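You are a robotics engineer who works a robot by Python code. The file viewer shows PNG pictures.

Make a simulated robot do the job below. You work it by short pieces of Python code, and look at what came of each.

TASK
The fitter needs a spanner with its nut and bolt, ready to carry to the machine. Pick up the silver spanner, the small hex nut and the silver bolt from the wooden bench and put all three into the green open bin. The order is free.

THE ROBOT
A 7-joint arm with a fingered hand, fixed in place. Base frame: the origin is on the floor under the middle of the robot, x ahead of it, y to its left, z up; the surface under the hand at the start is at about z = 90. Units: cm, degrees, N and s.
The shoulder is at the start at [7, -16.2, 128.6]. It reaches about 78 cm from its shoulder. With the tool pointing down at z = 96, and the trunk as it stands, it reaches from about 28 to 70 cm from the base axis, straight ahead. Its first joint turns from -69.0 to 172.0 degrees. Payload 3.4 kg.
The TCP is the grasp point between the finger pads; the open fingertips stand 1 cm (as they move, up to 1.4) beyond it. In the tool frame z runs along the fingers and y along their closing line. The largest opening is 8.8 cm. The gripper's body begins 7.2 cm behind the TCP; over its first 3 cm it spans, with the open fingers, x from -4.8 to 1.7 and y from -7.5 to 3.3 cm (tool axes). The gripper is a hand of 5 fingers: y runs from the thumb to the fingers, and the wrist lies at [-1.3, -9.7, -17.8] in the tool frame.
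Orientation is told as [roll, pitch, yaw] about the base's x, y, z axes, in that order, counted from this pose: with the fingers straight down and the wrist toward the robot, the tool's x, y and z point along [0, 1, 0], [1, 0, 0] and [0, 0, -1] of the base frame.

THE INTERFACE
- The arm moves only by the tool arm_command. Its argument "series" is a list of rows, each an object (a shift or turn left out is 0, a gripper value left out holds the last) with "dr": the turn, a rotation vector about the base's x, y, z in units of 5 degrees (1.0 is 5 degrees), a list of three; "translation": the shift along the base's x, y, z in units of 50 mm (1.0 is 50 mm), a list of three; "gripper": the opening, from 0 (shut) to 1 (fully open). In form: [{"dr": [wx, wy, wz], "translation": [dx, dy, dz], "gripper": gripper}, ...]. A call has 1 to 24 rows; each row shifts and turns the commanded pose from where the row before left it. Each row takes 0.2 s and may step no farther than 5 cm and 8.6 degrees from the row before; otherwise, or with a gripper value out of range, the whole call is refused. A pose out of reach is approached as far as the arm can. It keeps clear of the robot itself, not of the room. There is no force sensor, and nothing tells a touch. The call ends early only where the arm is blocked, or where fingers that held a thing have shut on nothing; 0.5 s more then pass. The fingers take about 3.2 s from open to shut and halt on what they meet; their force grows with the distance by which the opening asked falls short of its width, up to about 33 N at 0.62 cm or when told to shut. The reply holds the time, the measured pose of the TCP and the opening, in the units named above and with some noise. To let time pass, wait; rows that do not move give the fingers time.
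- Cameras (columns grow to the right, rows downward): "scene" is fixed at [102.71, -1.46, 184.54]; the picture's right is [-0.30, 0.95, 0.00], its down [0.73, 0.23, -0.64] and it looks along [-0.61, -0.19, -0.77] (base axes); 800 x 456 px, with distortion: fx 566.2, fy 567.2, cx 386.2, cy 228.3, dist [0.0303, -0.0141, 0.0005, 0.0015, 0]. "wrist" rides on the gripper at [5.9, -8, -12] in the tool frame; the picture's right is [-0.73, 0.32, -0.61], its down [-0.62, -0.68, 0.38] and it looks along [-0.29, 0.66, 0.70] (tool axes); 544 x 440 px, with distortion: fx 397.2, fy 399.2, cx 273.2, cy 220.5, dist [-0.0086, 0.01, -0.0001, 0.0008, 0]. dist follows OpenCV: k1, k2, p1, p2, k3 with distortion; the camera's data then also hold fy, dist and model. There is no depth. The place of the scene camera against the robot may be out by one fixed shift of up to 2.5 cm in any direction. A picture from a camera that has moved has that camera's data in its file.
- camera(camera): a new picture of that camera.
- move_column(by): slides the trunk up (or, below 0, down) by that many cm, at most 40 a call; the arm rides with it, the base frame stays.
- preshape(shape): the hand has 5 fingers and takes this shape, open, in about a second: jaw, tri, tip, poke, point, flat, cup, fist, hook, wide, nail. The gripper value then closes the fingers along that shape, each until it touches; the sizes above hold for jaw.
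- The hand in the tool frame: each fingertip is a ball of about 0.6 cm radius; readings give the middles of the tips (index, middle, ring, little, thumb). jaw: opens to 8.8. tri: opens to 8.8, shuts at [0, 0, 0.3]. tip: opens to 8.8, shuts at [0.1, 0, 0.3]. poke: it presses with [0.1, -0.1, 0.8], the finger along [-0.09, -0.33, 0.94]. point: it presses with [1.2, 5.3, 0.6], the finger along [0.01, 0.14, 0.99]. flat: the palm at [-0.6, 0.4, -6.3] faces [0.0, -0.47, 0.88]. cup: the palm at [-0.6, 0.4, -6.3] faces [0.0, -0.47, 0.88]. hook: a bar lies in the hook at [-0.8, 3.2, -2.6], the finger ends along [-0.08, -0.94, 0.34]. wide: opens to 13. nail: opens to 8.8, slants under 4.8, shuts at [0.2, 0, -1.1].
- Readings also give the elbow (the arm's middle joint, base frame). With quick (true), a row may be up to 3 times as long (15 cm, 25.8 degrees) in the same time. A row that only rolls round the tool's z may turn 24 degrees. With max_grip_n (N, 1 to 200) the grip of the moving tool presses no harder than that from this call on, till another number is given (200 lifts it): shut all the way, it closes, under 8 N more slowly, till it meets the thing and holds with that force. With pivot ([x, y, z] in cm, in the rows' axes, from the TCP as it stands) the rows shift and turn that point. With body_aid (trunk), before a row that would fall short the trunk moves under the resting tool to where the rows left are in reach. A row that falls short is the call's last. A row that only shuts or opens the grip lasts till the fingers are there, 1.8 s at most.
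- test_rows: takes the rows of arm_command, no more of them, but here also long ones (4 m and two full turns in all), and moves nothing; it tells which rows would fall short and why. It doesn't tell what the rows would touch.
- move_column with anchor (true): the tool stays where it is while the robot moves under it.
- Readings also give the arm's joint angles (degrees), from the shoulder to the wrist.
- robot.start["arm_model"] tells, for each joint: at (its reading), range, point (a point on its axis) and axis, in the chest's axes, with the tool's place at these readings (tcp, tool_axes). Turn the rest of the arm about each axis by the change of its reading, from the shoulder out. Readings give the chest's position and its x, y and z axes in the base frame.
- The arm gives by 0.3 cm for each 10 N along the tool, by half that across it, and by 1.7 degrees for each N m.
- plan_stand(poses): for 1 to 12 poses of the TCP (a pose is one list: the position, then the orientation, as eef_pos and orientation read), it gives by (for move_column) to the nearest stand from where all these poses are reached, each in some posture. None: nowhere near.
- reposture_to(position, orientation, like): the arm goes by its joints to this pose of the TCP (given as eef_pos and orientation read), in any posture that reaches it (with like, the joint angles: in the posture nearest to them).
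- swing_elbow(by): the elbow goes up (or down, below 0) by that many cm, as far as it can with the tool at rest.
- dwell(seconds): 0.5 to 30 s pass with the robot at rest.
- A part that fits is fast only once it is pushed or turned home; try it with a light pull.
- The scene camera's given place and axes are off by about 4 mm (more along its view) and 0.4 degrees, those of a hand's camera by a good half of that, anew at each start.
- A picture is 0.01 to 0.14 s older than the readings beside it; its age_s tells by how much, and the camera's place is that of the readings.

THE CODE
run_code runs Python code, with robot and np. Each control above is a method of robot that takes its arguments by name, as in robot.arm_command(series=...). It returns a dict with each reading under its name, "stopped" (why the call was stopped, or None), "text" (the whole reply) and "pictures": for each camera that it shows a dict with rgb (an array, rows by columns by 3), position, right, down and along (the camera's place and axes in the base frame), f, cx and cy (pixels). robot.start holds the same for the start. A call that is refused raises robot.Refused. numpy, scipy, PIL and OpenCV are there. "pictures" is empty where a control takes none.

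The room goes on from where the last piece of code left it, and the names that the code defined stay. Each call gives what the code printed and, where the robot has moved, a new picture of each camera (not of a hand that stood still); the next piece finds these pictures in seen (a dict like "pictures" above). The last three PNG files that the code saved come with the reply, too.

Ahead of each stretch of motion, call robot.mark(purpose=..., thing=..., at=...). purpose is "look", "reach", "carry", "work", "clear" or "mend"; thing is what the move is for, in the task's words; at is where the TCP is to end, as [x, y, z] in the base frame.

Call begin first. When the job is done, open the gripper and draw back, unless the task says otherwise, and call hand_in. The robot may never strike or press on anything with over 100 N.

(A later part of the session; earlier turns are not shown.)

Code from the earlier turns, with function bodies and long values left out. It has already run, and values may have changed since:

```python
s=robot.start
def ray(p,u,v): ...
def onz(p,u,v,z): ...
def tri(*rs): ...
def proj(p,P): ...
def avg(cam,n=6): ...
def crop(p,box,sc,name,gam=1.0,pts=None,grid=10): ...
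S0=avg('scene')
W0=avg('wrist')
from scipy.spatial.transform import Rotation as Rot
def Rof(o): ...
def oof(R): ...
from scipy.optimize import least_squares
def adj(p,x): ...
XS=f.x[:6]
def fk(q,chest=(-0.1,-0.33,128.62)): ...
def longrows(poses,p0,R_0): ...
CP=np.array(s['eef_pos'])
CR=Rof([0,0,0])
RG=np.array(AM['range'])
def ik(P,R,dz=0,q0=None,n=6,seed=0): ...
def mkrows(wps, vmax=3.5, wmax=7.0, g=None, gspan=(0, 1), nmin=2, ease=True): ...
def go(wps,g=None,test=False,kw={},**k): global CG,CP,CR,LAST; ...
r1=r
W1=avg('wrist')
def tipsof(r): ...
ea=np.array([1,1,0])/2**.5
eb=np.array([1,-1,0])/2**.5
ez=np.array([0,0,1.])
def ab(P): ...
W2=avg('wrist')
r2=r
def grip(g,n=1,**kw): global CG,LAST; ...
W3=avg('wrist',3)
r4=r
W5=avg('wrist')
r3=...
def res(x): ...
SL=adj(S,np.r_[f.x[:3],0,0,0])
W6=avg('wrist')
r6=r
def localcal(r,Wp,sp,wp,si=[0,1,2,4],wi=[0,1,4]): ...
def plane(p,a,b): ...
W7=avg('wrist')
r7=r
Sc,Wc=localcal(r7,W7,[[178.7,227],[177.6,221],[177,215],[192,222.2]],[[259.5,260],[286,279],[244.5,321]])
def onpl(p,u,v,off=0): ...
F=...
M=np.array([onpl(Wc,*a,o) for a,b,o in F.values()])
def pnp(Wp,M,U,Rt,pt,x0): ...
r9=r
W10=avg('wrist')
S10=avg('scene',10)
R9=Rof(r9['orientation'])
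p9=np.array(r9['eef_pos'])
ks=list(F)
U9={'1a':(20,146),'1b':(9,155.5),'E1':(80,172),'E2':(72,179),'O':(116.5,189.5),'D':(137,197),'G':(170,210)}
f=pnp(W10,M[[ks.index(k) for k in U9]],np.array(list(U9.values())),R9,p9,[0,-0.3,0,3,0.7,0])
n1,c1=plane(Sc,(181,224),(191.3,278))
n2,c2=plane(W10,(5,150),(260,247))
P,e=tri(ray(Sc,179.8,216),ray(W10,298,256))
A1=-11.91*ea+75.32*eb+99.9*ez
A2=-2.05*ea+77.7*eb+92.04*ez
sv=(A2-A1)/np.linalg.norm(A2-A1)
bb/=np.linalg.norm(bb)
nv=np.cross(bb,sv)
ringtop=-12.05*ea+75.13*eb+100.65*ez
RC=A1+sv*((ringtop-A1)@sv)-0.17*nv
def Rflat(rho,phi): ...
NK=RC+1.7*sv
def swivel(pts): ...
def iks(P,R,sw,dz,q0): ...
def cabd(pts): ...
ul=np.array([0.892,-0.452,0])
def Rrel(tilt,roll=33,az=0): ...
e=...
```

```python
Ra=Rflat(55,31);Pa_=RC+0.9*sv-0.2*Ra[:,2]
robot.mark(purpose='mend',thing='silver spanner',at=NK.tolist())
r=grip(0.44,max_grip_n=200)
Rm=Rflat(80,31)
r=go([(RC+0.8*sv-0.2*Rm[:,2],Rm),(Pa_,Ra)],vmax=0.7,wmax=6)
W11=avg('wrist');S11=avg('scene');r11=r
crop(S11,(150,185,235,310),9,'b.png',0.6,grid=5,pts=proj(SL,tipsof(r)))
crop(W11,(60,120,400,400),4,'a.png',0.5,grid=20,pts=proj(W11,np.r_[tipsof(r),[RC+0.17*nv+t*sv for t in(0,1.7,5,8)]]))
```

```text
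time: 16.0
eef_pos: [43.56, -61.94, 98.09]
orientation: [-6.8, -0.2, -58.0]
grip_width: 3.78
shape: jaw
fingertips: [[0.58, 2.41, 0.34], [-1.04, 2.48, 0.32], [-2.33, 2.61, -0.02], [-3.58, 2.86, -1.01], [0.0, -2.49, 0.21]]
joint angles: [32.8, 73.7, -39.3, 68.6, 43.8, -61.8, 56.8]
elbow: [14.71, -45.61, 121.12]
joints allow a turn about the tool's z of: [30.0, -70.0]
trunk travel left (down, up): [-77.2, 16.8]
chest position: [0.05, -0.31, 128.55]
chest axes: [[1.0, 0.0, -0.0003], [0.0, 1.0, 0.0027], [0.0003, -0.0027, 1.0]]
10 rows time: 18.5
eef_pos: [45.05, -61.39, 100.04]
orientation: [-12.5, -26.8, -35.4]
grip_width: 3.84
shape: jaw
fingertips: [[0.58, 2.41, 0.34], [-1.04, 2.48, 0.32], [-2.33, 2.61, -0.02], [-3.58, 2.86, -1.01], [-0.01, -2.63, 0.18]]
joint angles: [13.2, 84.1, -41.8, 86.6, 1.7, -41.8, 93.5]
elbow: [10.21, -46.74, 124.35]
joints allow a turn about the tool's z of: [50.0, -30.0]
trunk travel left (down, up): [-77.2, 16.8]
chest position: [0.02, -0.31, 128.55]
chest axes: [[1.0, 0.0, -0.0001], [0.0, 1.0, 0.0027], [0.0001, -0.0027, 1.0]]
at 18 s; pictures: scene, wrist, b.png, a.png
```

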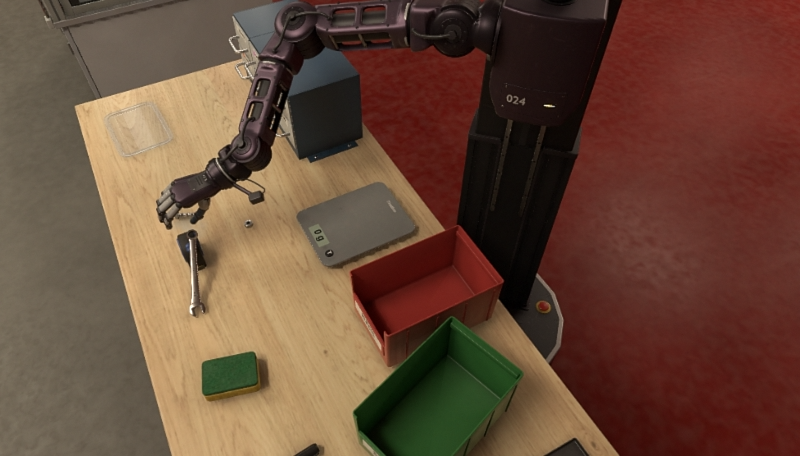

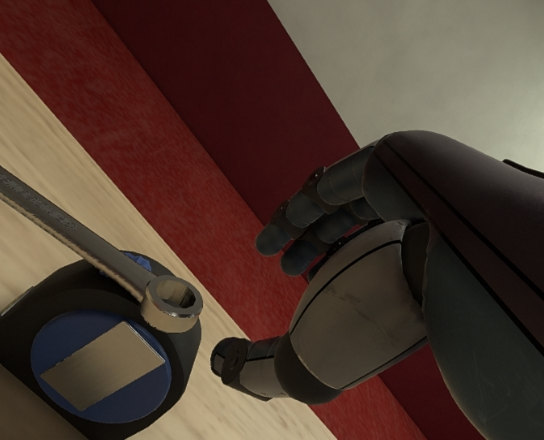

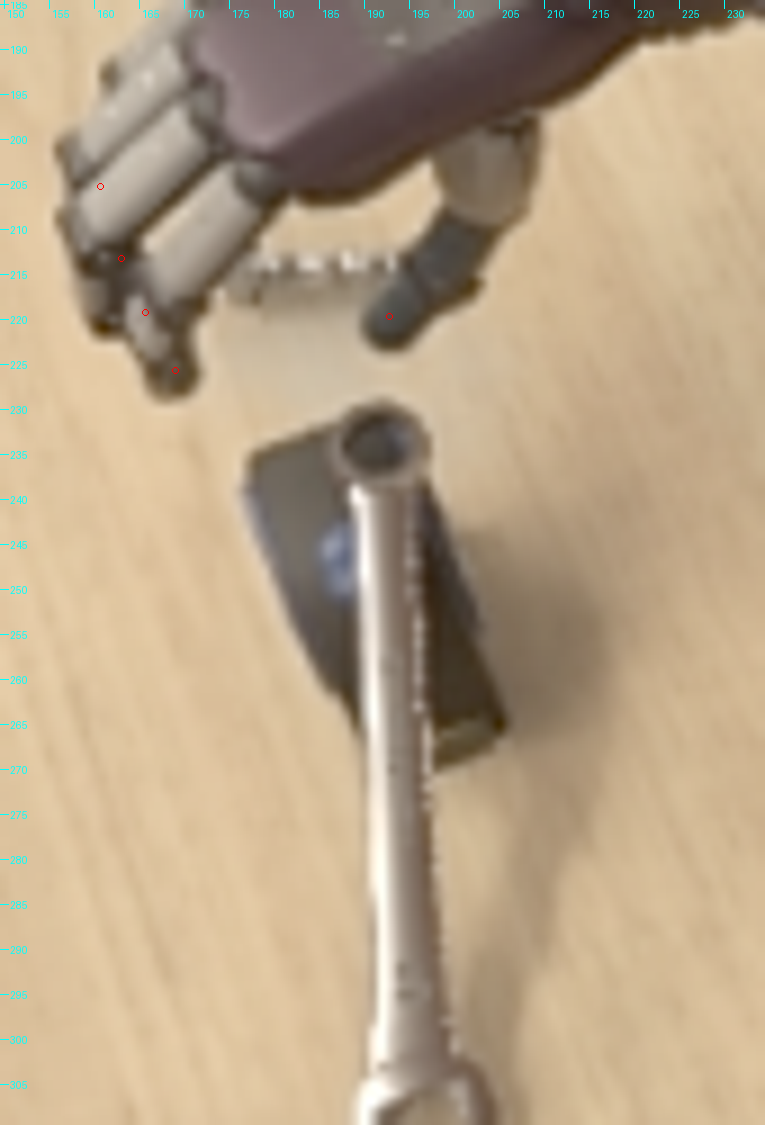

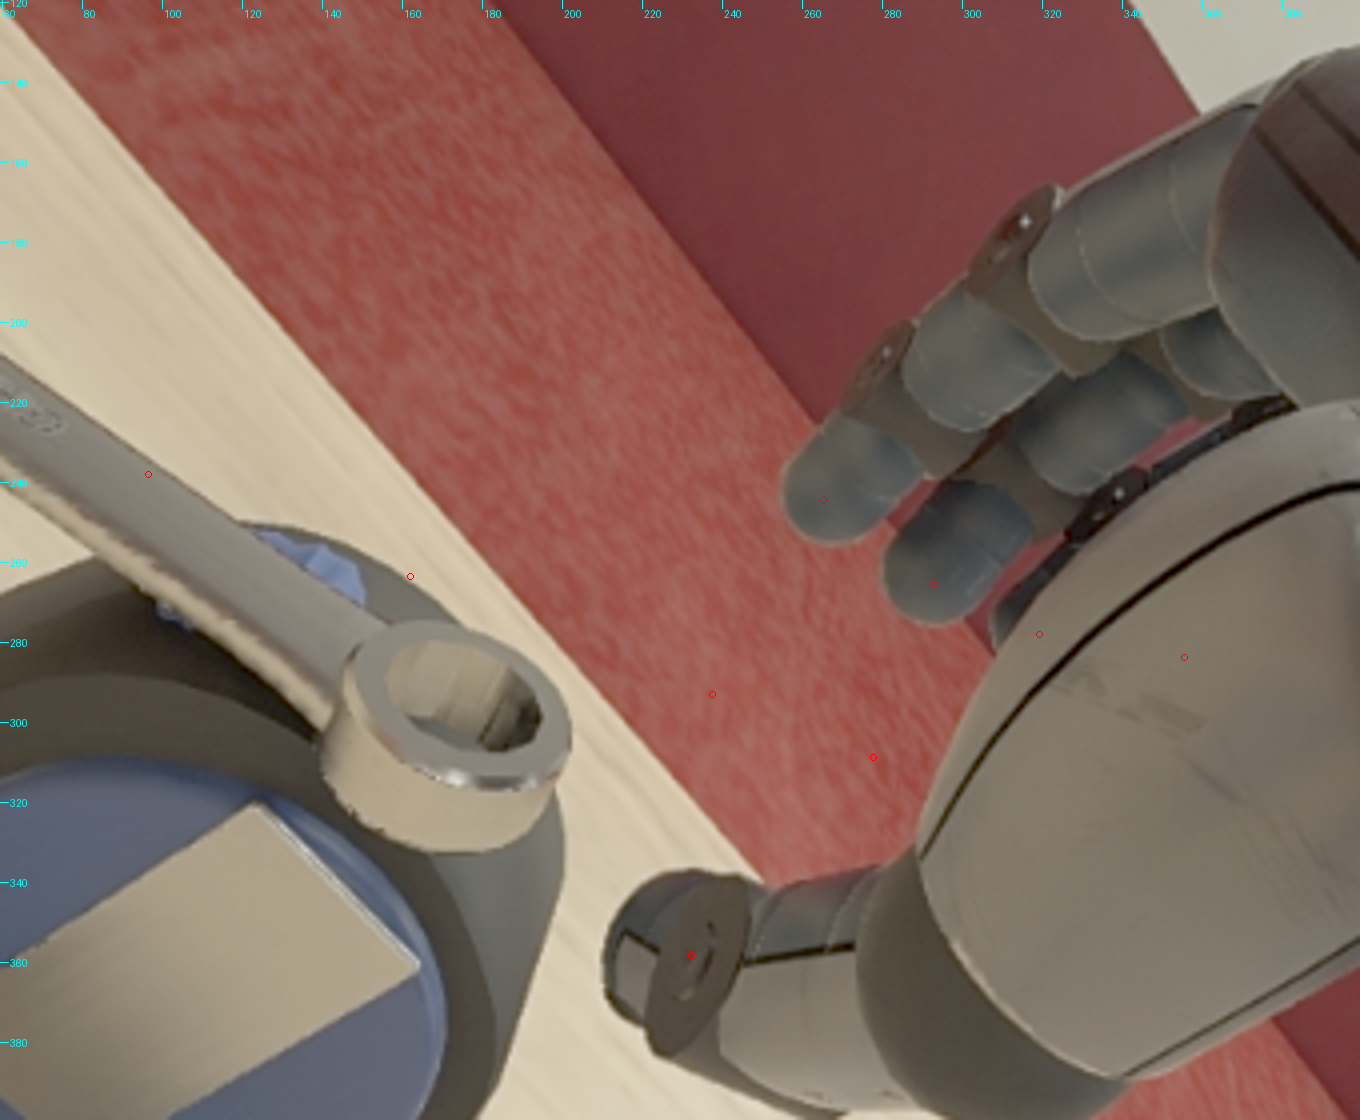

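```python
crop(S11,(165,222,225,325),11,'b.png',0.8,grid=5)
crop(W11,(0,150,220,350),6,'a.png',0.5,grid=10)
Sc,Wc=localcal(r11,W11,[[168.6,226],[192.7,220.3]],[[267.5,242.5],[293.5,261.5],[231,357.5]],si=[0,4])
P,e=tri(ray(Sc,191.9,233.8),ray(Wc,174,295));print('ringtop',ab(P),e)
n1,c1=plane(Sc,(192.2,241),(194.9,292));n2,c2=plane(Wc,(0,180),(148,280))
for a in (-8,-5,-2,0,3,5):
    P=np.linalg.solve(np.array([n1,n2,ea]),[c1,c2,a]);print(ab(P),proj(Sc,P))
print(ab(onz(Sc,195,316,90.6)),ab(onz(Sc,204,314,90.6)))
print('clip',ab(tri(ray(Wc,123.5,320),ray(W7,142,280))[0]),ab(tri(ray(Wc,164.5,360.5),ray(W7,192.7,305))[0]))
print('bolt head',ab(tri(ray(Sc,177,214.3),ray(W3,281,405))[0]),tri(ray(Sc,177,214.3),ray(W3,281,405)),tri(ray(Sc,201,214),ray(W7,264,438)))
```

```text
[-0.11  0.    0.03 -0.01 -0.1  -0.06  0.08  0.11 -0.06] 6.388269232873441
ringtop [-9.32 74.12 97.89] [0.02, 0.02]
[-8.   74.63 97.05] [[192.2  241.96]]
[-5.   75.72 95.37] [[193.16 259.82]]
[-2.  76.8 93.7] [[194.12 277.92]]
[-0.   77.52 92.59] [[194.76 290.13]]
[ 3.   78.6  90.91] [[195.72 308.64]]
[ 5.   79.32 89.8 ] [[196.37 321.13]]
[ 4.32 79.2  90.6 ] [ 4.7  77.54 90.6 ]
clip [-8.87 73.66 95.97] [-11.04  73.61  96.05]
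bolt head [-22.22  75.64  91.36] (array([ 37.77, -69.2 ,  91.36]), [0.09, 0.09]) (array([ 35.06, -65.22,  89.86]), [0.08, 0.08])
at 18 s; pictures: b.png, a.png
```

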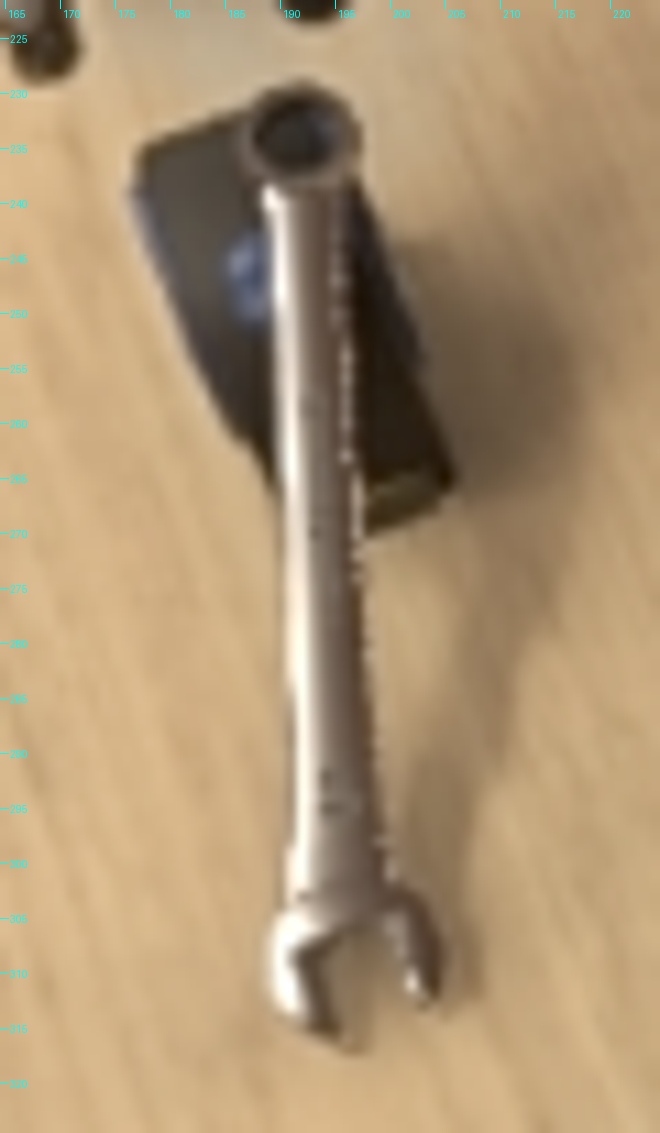

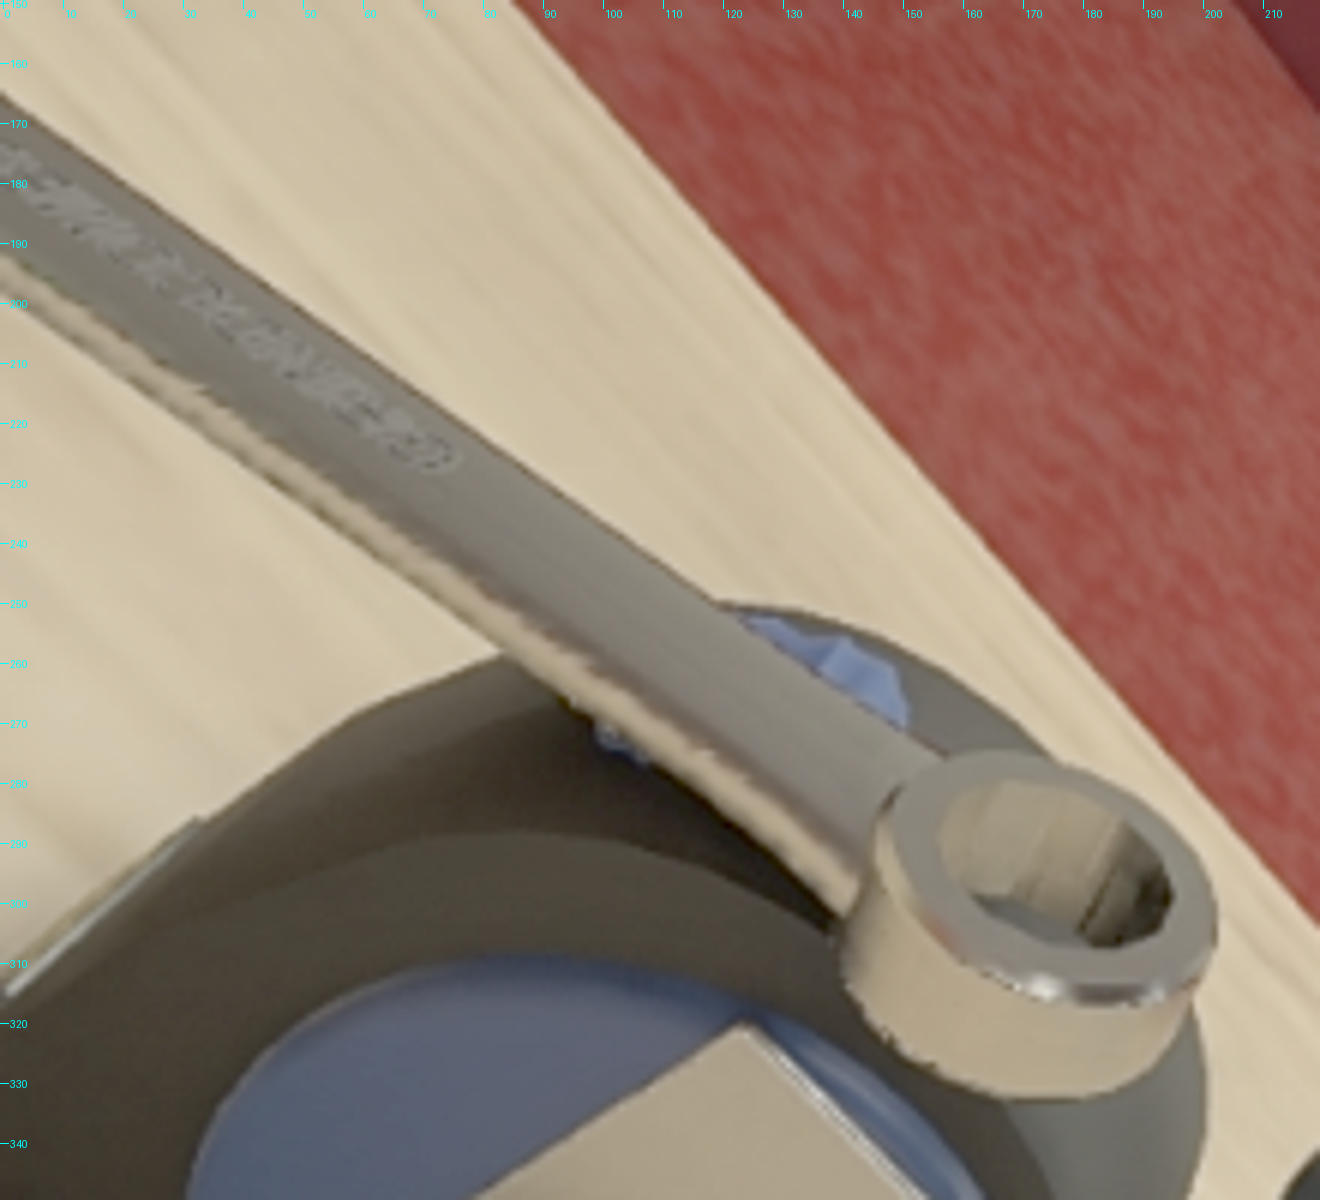

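```python
A1=-8*ea+74.63*eb+97.05*ez;A2=3*ea+78.6*eb+91.1*ez
sv=(A2-A1)/np.linalg.norm(A2-A1);bb=np.cross(sv,ez);bb/=np.linalg.norm(bb);nv=np.cross(bb,sv)
ringtop=-9.32*ea+74.12*eb+97.89*ez
RC=A1+sv*((ringtop-A1)@sv);CM=RC+8.3*sv
Rn=Rflat(90,0);print(oof(Rn),ab(CM))
robot.mark(purpose='mend',thing='silver spanner',at=CM.tolist())
r=robot.preshape(shape='nail');CG=1.0;print(r['text'])
pre=CM+2.2*nv
go([(CP+[1.5,1.5,0.3],Rof([-17,-17,-46])),(pre,Rn)],test=True)
r=go([(CP+[1.5,1.5,0.3],Rof([-17,-17,-46])),(pre,Rn)],g=0.3,vmax=1.2,wmax=5,nmin=11)
W12=avg('wrist');S12=avg('scene');r12=r
crop(S12,(155,215,240,325),9,'b.png',0.6,grid=5,pts=proj(SL,tipsof(r)))
crop(W12,(60,120,400,420),4,'a.png',0.5,grid=20,pts=proj(W12,np.r_[tipsof(r),[CM+t*sv for t in(-3,0,3,6)]]))
```

```text
[-26.97   0.   -64.84] [-2.42 76.64 94.03]
time: 19.4
eef_pos: [45.05, -61.39, 100.02]
orientation: [-12.4, -26.9, -35.5]
grip_width: 8.09
shape: nail
fingertips: [[0.13, 4.85, 0.13], [-0.75, -0.28, -3.76], [-2.13, -0.66, -4.36], [-3.09, -0.79, -4.76], [-0.04, -5.06, 0.1]]
joint angles: [13.3, 84.1, -41.8, 86.5, 1.8, -41.8, 93.4]
elbow: [10.21, -46.74, 124.35]
trunk travel left (down, up): [-77.2, 16.8]
chest position: [0.02, -0.31, 128.55]
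chest axes: [[1.0, 0.0, -0.0001], [0.0, 1.0, 0.0027], [0.0001, -0.0027, 1.0]]
8 would fall short: row 8 (row 8: the arm is stretched; short by 0.6 cm and 1.0 degrees; the last pose is in reach with the trunk moved by -5.0 cm; with body_aid the robot looks for a place from which the rows are in reach)
fingertips at the last pose, as now bent (base frame): [[55.6, -59.8, 95.9], [54.4, -54.6, 99.9], [53.4, -54.7, 100.9], [52.7, -54.9, 101.9], [51.3, -50.7, 96.0]]
13 rows time: 22.9
eef_pos: [53.17, -55.53, 96.39]
orientation: [-26.7, -0.7, -64.0]
grip_width: 2.37
shape: nail
fingertips: [[0.18, 1.36, -1.24], [-0.67, -0.25, -4.13], [-2.13, -0.62, -4.79], [-2.99, -0.71, -5.36], [0.12, -1.68, -1.34]]
joint angles: [67.3, 32.2, -43.6, 12.0, 7.3, -67.4, 45.4]
elbow: [32.94, -31.03, 119.87]
out of reach, approached as far as the arm can: row 13 (row 13: the arm is stretched; short by 0.6 cm and 1.0 degrees)
joints allow a turn about the tool's z of: [0.0, -50.0]
trunk travel left (down, up): [-77.2, 16.8]
chest position: [0.17, -0.34, 128.67]
chest axes: [[1.0, 0.0, -0.0012], [0.0, 1.0, 0.0021], [0.0012, -0.0021, 1.0]]
at 23 s; pictures: scene, wrist, b.png, a.png
```

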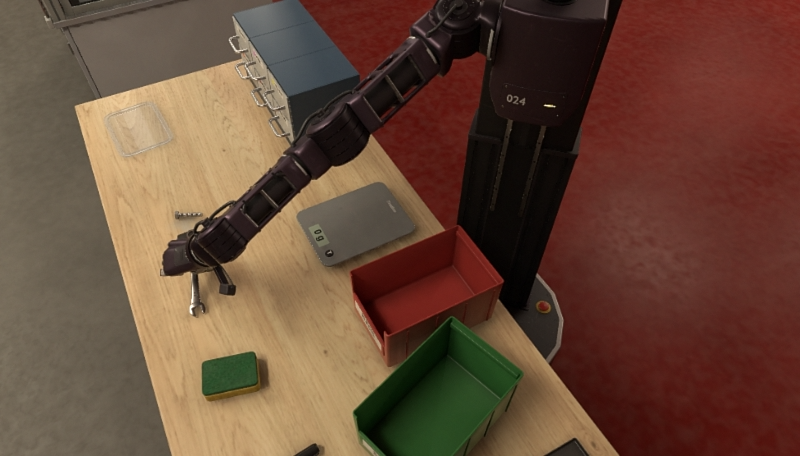

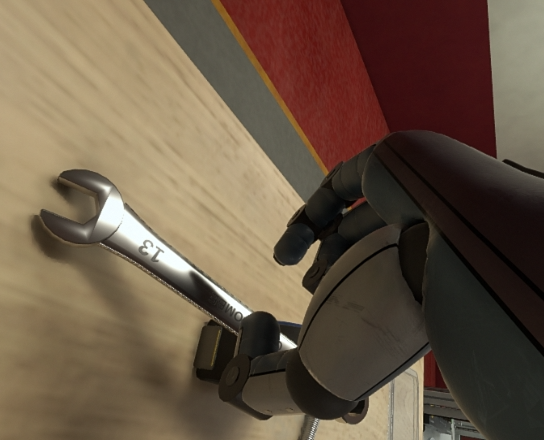

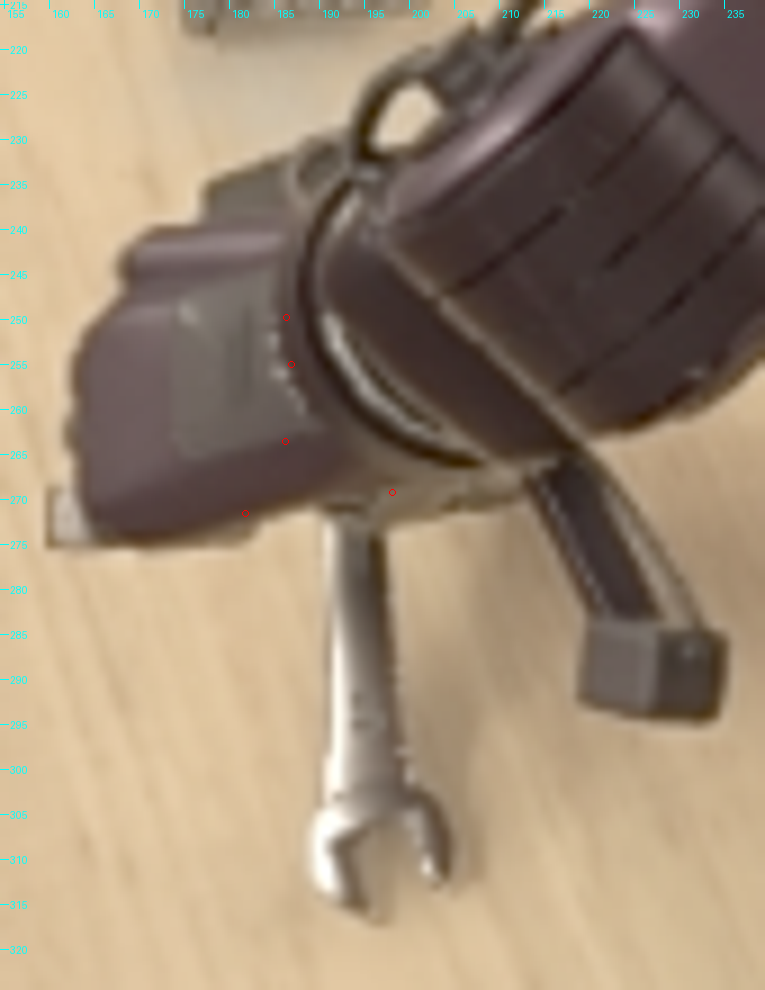

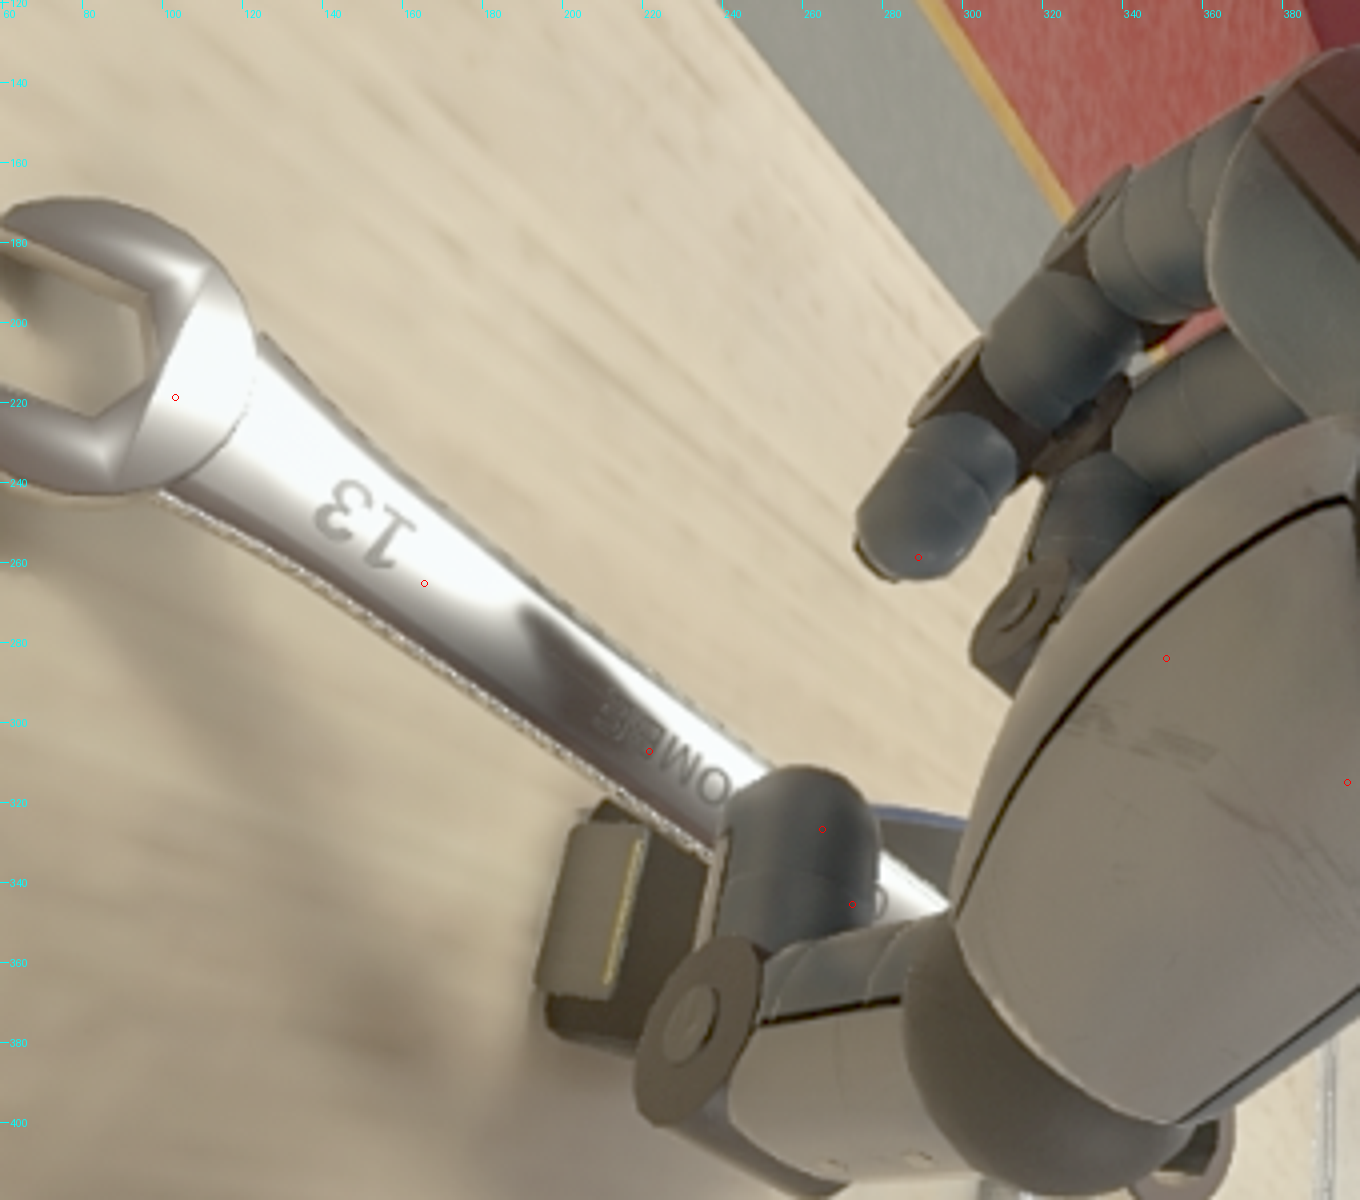

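```python
robot.mark(purpose='reach',thing='silver spanner',at=CM.tolist())
r=robot.move_column(by=-10,anchor=True);print(r['text'])
def sync(r):
    global CP,CR
    CP=np.array(r['eef_pos']);CR=Rof(r['orientation'])
sync(r);r13=r
W13=avg('wrist');S13=avg('scene')
crop(W13,(20,150,320,400),5,'a.png',0.55,grid=10,pts=proj(W13,np.r_[tipsof(r),[CM+t*sv for t in(-3,0,3,6)]]))
crop(S13,(155,215,240,325),9,'b.png',0.6,grid=5,pts=proj(SL,np.r_[tipsof(r),[CM+t*sv for t in(-3,0,3,6)]]))
```

```text
time: 27.1
eef_pos: [53.15, -55.5, 96.44]
orientation: [-26.7, -0.8, -64.0]
grip_width: 2.68
shape: nail
fingertips: [[0.18, 1.9, -1.09], [-0.71, -0.28, -3.97], [-2.07, -0.61, -4.63], [-2.97, -0.65, -5.16], [0.09, -2.06, -1.15]]
joint angles: [87.1, 48.3, -100.1, 41.7, 52.2, -81.3, 55.7]
elbow: [29.63, -37.39, 117.03]
trunk travel left (down, up): [-67.2, 26.8]
chest position: [0.13, -0.44, 118.67]
chest axes: [[1.0, 0.0, -0.001], [0.0, 1.0, 0.0024], [0.001, -0.0024, 1.0]]
at 27 s; pictures: scene, wrist, a.png, b.png
```

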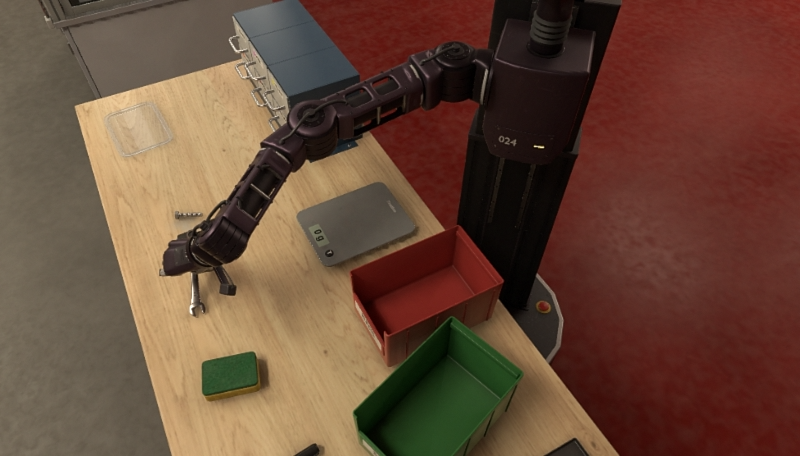

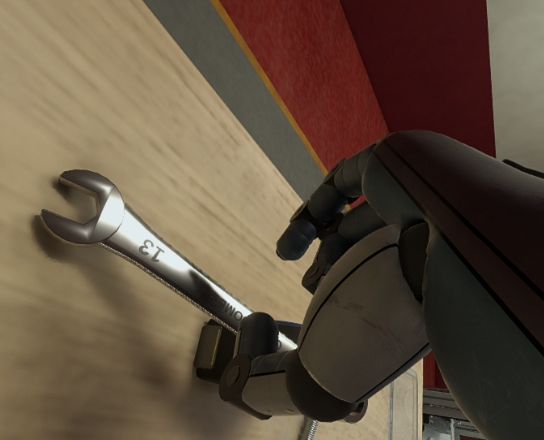

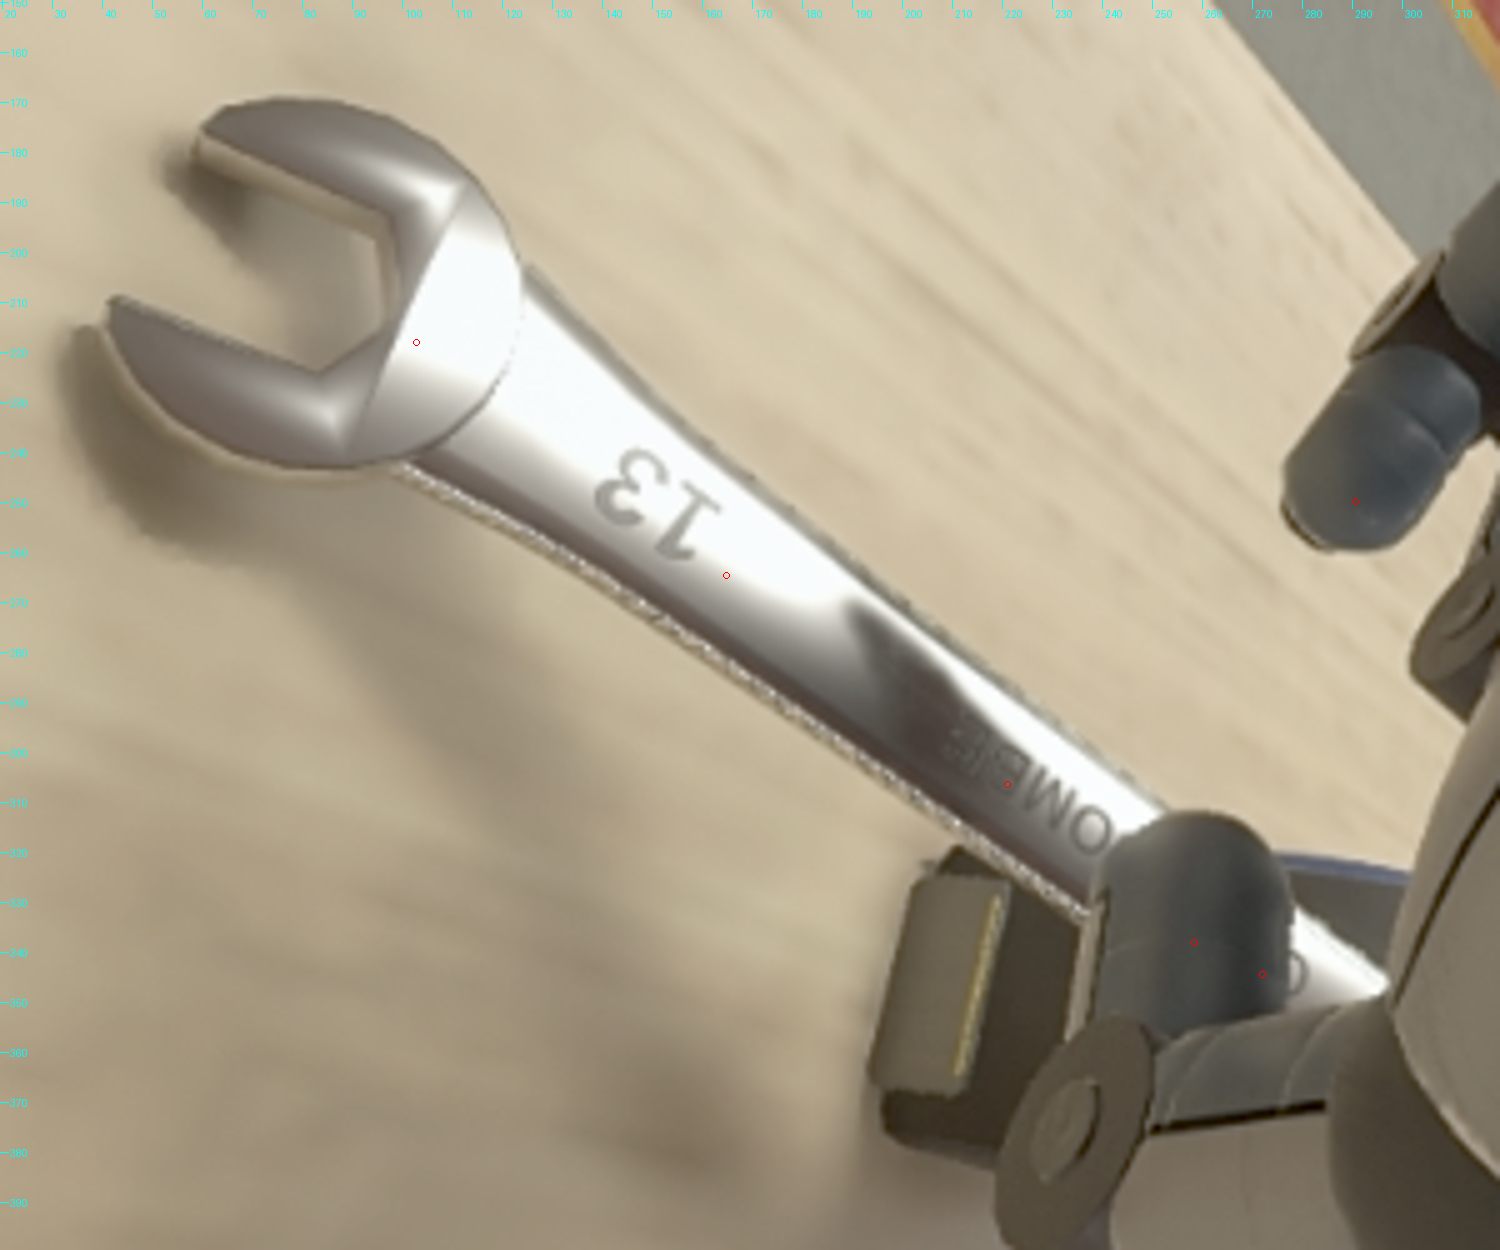

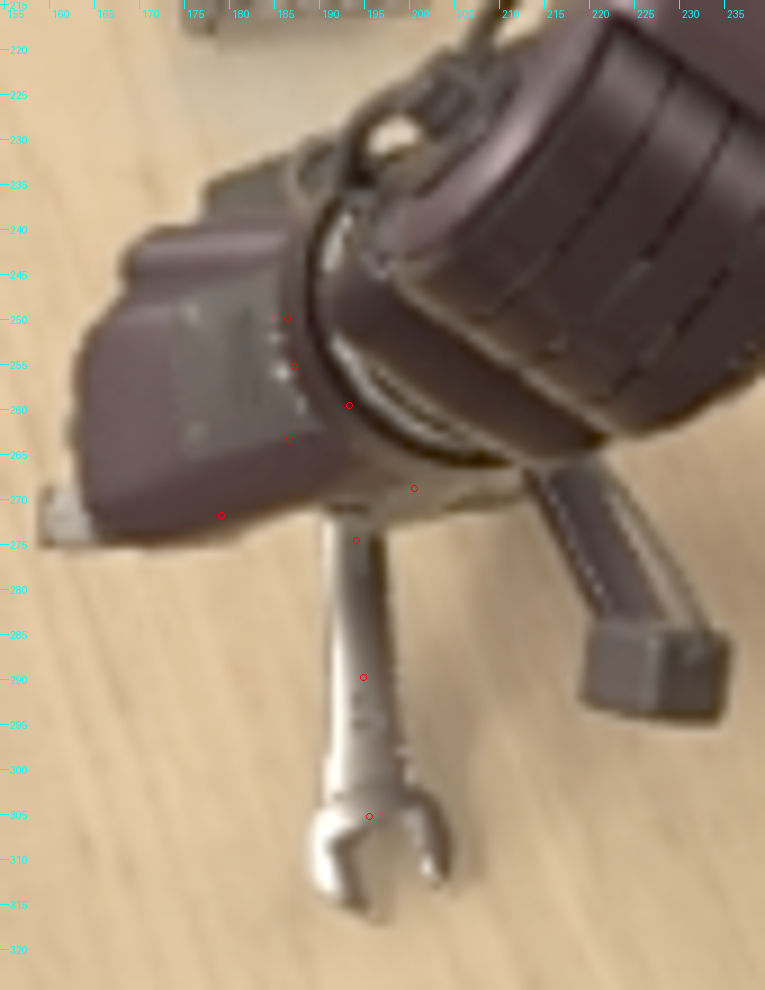

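```python
R13=Rof(r13['orientation']);p13=np.array(r13['eef_pos'])
U13={'jc1':(97,192.3),'jc2':(83.5,224),'1a':(163.5,251.7),'1b':(157.5,261.5),'E1':(211,293),'E2':(207,300.5),'O':(238,315.5),'G':(277,344.5),'sh1':(125.5,202.3),'sh2':(99.5,242.5)}
f=pnp(W13,M[[ks.index(k) for k in U13]],np.array(list(U13.values())),R13,p13,[0,0,0,-4,0.7,2.5]);print(Rot.from_rotvec(f.x[:3]).as_euler('xyz',degrees=True),Rot.from_rotvec(f.x[:3]).apply([4.4,-0.13,0])+f.x[3:],f.cost)
print('prev est',(CM-p13)@R13)
for Sx in (SL,Sc):
  n1,c1=plane(Sx,(192.2,241),(194.9,292));n2,c2=plane(W13,(150.5,251),(238.7,314.7))
  for x in (-3,0,3):
    P=np.linalg.solve(np.array([n1,n2,R13[:,0]]),[c1,c2,R13[:,0]@p13+x]);print(ab(P),(P-p13)@R13)
n1,c1=plane(W11,(0,180),(148,280))
for x in (-3,0,3):
    P=np.linalg.solve(np.array([n1,n2,R13[:,0]]),[c1,c2,R13[:,0]@p13+x]);print(ab(P),(P-p13)@R13)
for a,b in[((194.8,316),(60,176)),((203.6,313.5),(42,209)),((194.8,293.6),(150.5,251))]:
    P,e=tri(ray(SL,*a),ray(W13,*b));print(ab(P),e,(P-p13)@R13)
Rn=Rof([-25,0,-64.5])
go([(CM+1.2*Rn[:,2],Rn)],test=True,vmax=1)
```

```text
[-0.3   3.22  0.1 ] [ 0.64 -0.05  2.1 ] 3.689686528738266
prev est [0.39 0.04 2.5 ]
[-4.95 75.6  96.13] [-3.   -0.09  1.85]
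[-2.51 76.52 94.63] [-0.   -0.04  2.02]
[-0.07 77.43 93.14] [3.   0.   2.19]
[-4.85 75.54 96.29] [-3.   -0.18  1.68]
[-2.41 76.45 94.79] [-0.   -0.14  1.85]
[ 0.03 77.36 93.29] [ 3.   -0.09  2.02]
[-5.43 75.91 95.44] [-3.    0.34  2.64]
[-2.9  76.76 94.08] [0.   0.3  2.65]
[-0.36 77.61 92.71] [3.   0.27 2.67]
[ 4.44 79.3  90.63] [0.01, 0.01] [8.48 0.27 2.24]
[ 4.71 77.7  90.85] [0.11, 0.11] [ 8.14 -1.33  2.14]
[ 0.83 77.82 92.47] [0.02, 0.02] [4.18 0.08 2.35]
5 every row is in reach
fingertips at the last pose, as now bent (base frame): [[53.3, -57.5, 93.9], [52.7, -55.4, 96.9], [51.7, -55.5, 98.0], [51.2, -55.7, 99.0], [51.6, -54.0, 93.9]]
at 27 s; pictures: scene, wrist
```

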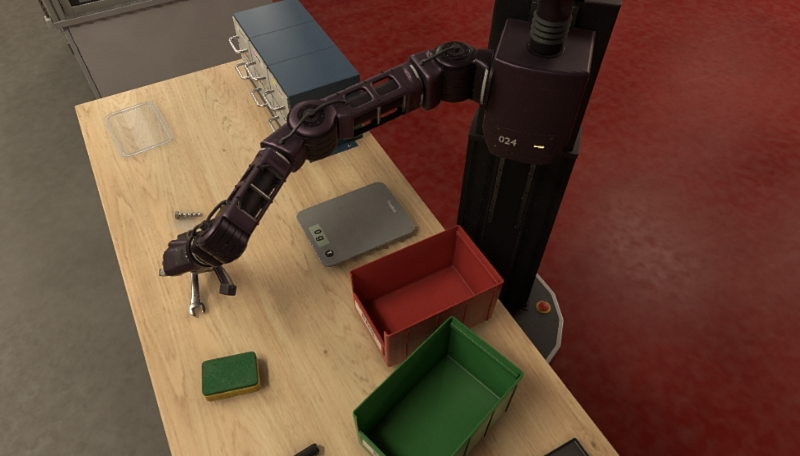

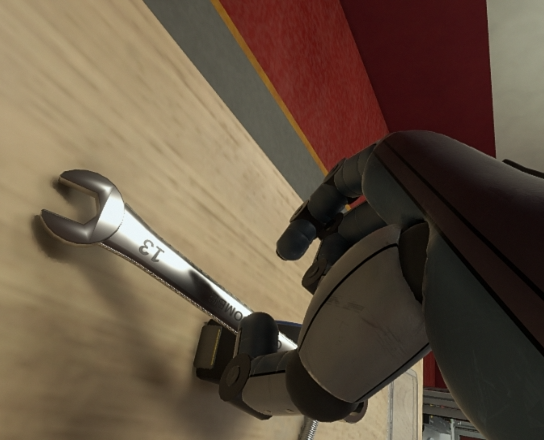

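```python
views={'0':(W0,s),'1':(W1,r1),'2':(W2,r2),'3':(W3,r3),'5':(W5,r4),'6':(W6,r6),'7':(W7,r7),'10':(W10,r9),'11':(W11,r11),'13':(W13,r13)}
tracks={
'knot':{'S':(325.3,352),'0':(130,151.5)},'nut':{'S':(248,222.6),'0':(202,388.2)},'btn':{'S':(329,252.8),'0':(89,277)},'red1':{'S':(350.8,272),'0':(104,136.5)},'red2':{'S':(387,334.5),'0':(83,34.5)},'gr':{'S':(353.7,412),'0':(149.5,5)},
'13a':{'S':(192.8,253),'0':(281,303.7),'1':(98.5,266.5),'2':(86.5,211),'3':(105,172.3)},
'jc1':{'1':(62.3,233.5),'2':(33,151),'3':(42,100.5)},'jc2':{'1':(52,252),'2':(14.3,178),'3':(20.5,130.5)},
'O':{'1':(162.3,308.3),'2':(177,282.2),'3':(209,258)},'G':{'1':(193.5,326.5),'2':(217,313.7),'3':(253.5,297),'S':(182.3,225)},
'tipA':{'S':(206,267.3),'0':(265.5,282),'1':(26,245)},'tipB':{'S':(196.5,272),'0':(272.5,278),'1':(38.5,224)},
'clip1a':{'0':(277.5,329),'1':(123.5,322.5),'2':(116.3,299),'3':(139,278)},'clip2a':{'1':(151.3,341.7),'2':(154,329.5),'3':(181.5,315)},
'clip1b':{'5':(141.5,278.7),'6':(116.7,289.3),'7':(142,280),'10':(136.5,284),'11':(123.5,319.7)},'clip2b':{'5':(183.3,315.3),'6':(164,313),'7':(192.5,305),'10':(186.2,308.4),'11':(164.3,360.5)},
'13b':{'S':(188.5,254.3),'6':(72,185.3),'7':(92,165.5)},'Gb':{'6':(221,295.3),'7':(254,285.5),'S':(185.7,224.3)},'Ob':{'6':(174.5,262.3),'7':(204.3,249.3)},
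'13c':{'S':(194.9,293.6),'13':(151,250.5)},'Gc':{'11':(69.5,225),'13':(277,344.5),'S':(193.1,260)},'tipBc':{'S':(194.8,316),'13':(60,176)},'ringc':{'S':(191.9,233.8),'11':(174,295)},
'13d':{'S':(187.8,253.1),'5':(129,155.5)}}
tipobs=[('0','S',0,(305.3,75.7)),('0','S',1,(296.7,75.5)),('0','S',4,(324,41.7)),('1','S',0,(155,199.8)),('1','S',4,(207.8,179.8)),
('3','S',0,(173.8,229.9)),('3','S',1,(172,224.7)),('3','S',4,(190.7,221.4)),('6','S',0,(173,221.4)),('6','S',1,(172.4,215.6)),('6','S',4,(193.8,214.7)),('7','S',0,(178.7,227)),('7','S',4,(192,222.2)),('11','S',0,(168.6,226)),('11','S',4,(192.7,220.3)),
('3','W',0,(262.7,255.3)),('3','W',1,(286.3,274.3)),('3','W',4,(240.5,337)),('6','W',0,(264,250.5)),('6','W',1,(288.5,271)),('6','W',4,(237,344)),('7','W',0,(259.5,260)),('7','W',1,(286,279)),('7','W',4,(244.5,321)),('11','W',0,(267.5,242.5)),('11','W',1,(293.5,261.5)),('11','W',4,(231,357.5)),('0','W',0,(286.5,203.5)),('0','W',1,(307.5,222.5)),('0','W',2,(332.5,237.5))]
def BA(verbose=True):
    vk=list(views)
    def cams(x):
        C={'S':adj(S0,x[:6])};H={}
        for i,k in enumerate(vk):
            w,r=views[k];R=Rof(r['orientation']);p=np.array(r['eef_pos']);e=x[12+6*i:18+6*i]
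            c=adj(w,np.r_[R@x[6:9],R@x[9:12]]);E=Rot.from_rotvec(np.radians(e[3:])).as_matrix()
            c=adj(c,np.r_[p+e[:3]+E@(c['position']-p)-c['position'],e[3:]]);C[k]=c;H[k]=(p+e[:3],E@R)
        return C,H
    nu={}
    for t,o in tracks.items():
        for k,uv in o.items():
            p=S0 if k=='S' else views[k][0];d=ray(p,*uv)[1];nu[t,k]=np.array([d@p['right'],d@p['down'],d@p['along']])
    def rr(C,t,k):
        c=C[k];d=nu[t,k][0]*c['right']+nu[t,k][1]*c['down']+nu[t,k][2]*c['along'];return c['position'],d/np.linalg.norm(d)
    def res(x,out=False):
        C,H=cams(x);r=[];Q={}
        for t,o in tracks.items():
            rs=[rr(C,t,k) for k in o];P=tri(*rs)[0]
            w=[C[k]['f']/np.linalg.norm(P-a)/(0.5 if k=='S' else 0.7) for k,(a,d) in zip(o,rs)]
            A=sum(wi**2*(np.eye(3)-np.outer(d,d)) for wi,(a,d) in zip(w,rs));b=sum(wi**2*(np.eye(3)-np.outer(d,d))@a for wi,(a,d) in zip(w,rs));P=np.linalg.solve(A,b);Q[t]=P
            for wi,(a,d) in zip(w,rs): r+=list(wi*np.cross(P-a,d))
        for k,c,i,uv in tipobs:
            T=H[k][0]+H[k][1]@np.array(views[k][1]['fingertips'][i]);r+=list((proj(C['S' if c=='S' else k],T)[0]-uv)/(0.6 if c=='S' else 2.5))
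        r+=list(x[:3]/1.3)+list(x[3:6]/0.3)+list(x[6:9]/0.17)+list(x[9:12]/0.2)+list((x[12:].reshape(-1,6)/[.07,.07,.07,.15,.15,.15]).ravel())
        return (C,H,Q) if out else np.array(r)
    f=least_squares(res,np.r_[XS,np.zeros(6+6*len(vk))],loss='soft_l1',f_scale=2,max_nfev=12)
    print(f.cost,f.x[:12]);print(f.x[12:].reshape(-1,6));return f.x,*res(f.x,True)
XB,C,H,Q=BA()
for k in Q: print(k,ab(Q[k]))
for t,k in(('G','3'),('Gb','7'),('Gc','13'),('13c','13')): print(t,(Q[t]-H[k][0])@H[k][1])
print(np.linalg.norm(Q['G']-Q['13a']),np.linalg.norm(Q['Gb']-Q['13b']),np.linalg.norm(Q['Gc']-Q['13c']),np.linalg.norm(Q['jc1']-Q['jc2']))
```

```text
33.25362112529363 [-0.61  1.03  0.86 -0.24 -0.19  0.11 -0.07  0.07  0.02  0.28  0.09  0.06]
[[-0.   -0.01 -0.01  0.05  0.07 -0.06]
 [-0.05 -0.01 -0.05 -0.01  0.07 -0.04]
 [ 0.11  0.    0.02  0.   -0.02  0.01]
 [-0.04 -0.    0.05  0.02 -0.02  0.01]
 [-0.    0.02  0.01  0.    0.   -0.  ]
 [ 0.02  0.08 -0.04 -0.01  0.06  0.12]
 [-0.07 -0.04  0.04  0.01 -0.06 -0.1 ]
 [-0.01 -0.02  0.01  0.   -0.   -0.  ]
 [ 0.04  0.02 -0.02  0.01 -0.    0.01]
 [ 0.02 -0.02 -0.01 -0.   -0.01  0.  ]]
knot [22.8  60.09 90.09]
nut [-13.3   62.64  90.73]
btn [ 3.51 50.58 91.97]
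red1 [ 16.94  51.43 102.53]
red2 [ 31.15  51.43 102.67]
gr [ 40.21  61.9  102.55]
13a [-5.61 75.37 96.58]
jc1 [-2.73 76.07 96.01]
jc2 [-3.04 74.83 95.83]
O [-10.18  75.24  97.41]
G [-12.58  75.27  97.62]
tipA [-1.69 74.23 95.87]
tipB [-1.34 75.83 95.77]
clip1a [-8.89 73.59 96.03]
clip2a [-11.13  73.63  95.86]
clip1b [-8.85 73.57 96.12]
clip2b [-10.97  73.49  96.2 ]
13b [-5.64 76.21 96.6 ]
Gb [-12.37  74.57  97.79]
Ob [-10.02  74.95  97.63]
13c [ 0.88 77.79 92.57]
Gc [-5.19 75.79 95.48]
tipBc [ 4.38 79.28 90.63]
ringc [-9.28 74.18 97.89]
13d [-5.67 76.22 97.03]
G [0.07 0.   0.52]
Gb [ 0.53 -0.24 -0.3 ]
Gc [-2.86  0.13  2.5 ]
13c [4.15 0.   2.23]
7.055497076122722 7.029491287259985 7.021783055579561 1.2857606154597054
at 27 s; pictures: none, as the robot has not moved
```

```python
def wcal(w,r):
    R=Rof(r['orientation']);return adj(w,np.r_[R@XB[6:9],R@XB[9:12]])
SB=C['S']
Pg=p13+R13@np.array([0.45,0.12,3.5]);Rn=Rof([-26,-0.8,-64.2])
robot.mark(purpose='reach',thing='silver spanner',at=Pg.tolist())
r=go([(Pg,Rn)],g=0.21,vmax=1.0,gspan=(0.5,1))
W14=avg('wrist');S14=avg('scene');r14=r
crop(W14,(40,110,340,380),5,'a.png',0.55,grid=10,pts=proj(wcal(W14,r),tipsof(r)))
```

```text
5 rows time: 29.3
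eef_pos: [52.2, -56.3, 93.19]
orientation: [-26.1, -0.7, -63.9]
grip_width: 1.91
shape: nail
fingertips: [[0.18, 1.59, -1.13], [-0.71, -0.25, -3.96], [-2.07, -0.61, -4.63], [-3.08, -0.69, -5.03], [0.23, -1.53, -1.22]]
joint angles: [85.2, 49.8, -105.2, 43.4, 55.5, -76.7, 59.6]
elbow: [28.9, -38.0, 115.75]
joints allow a turn about the tool's z of: [20.0, -60.0]
trunk travel left (down, up): [-67.2, 26.8]
chest position: [0.18, -0.26, 118.57]
chest axes: [[1.0, 0.0, -0.0009], [0.0, 1.0, 0.0024], [0.0009, -0.0024, 1.0]]
at 29 s; pictures: scene, wrist, a.png
```

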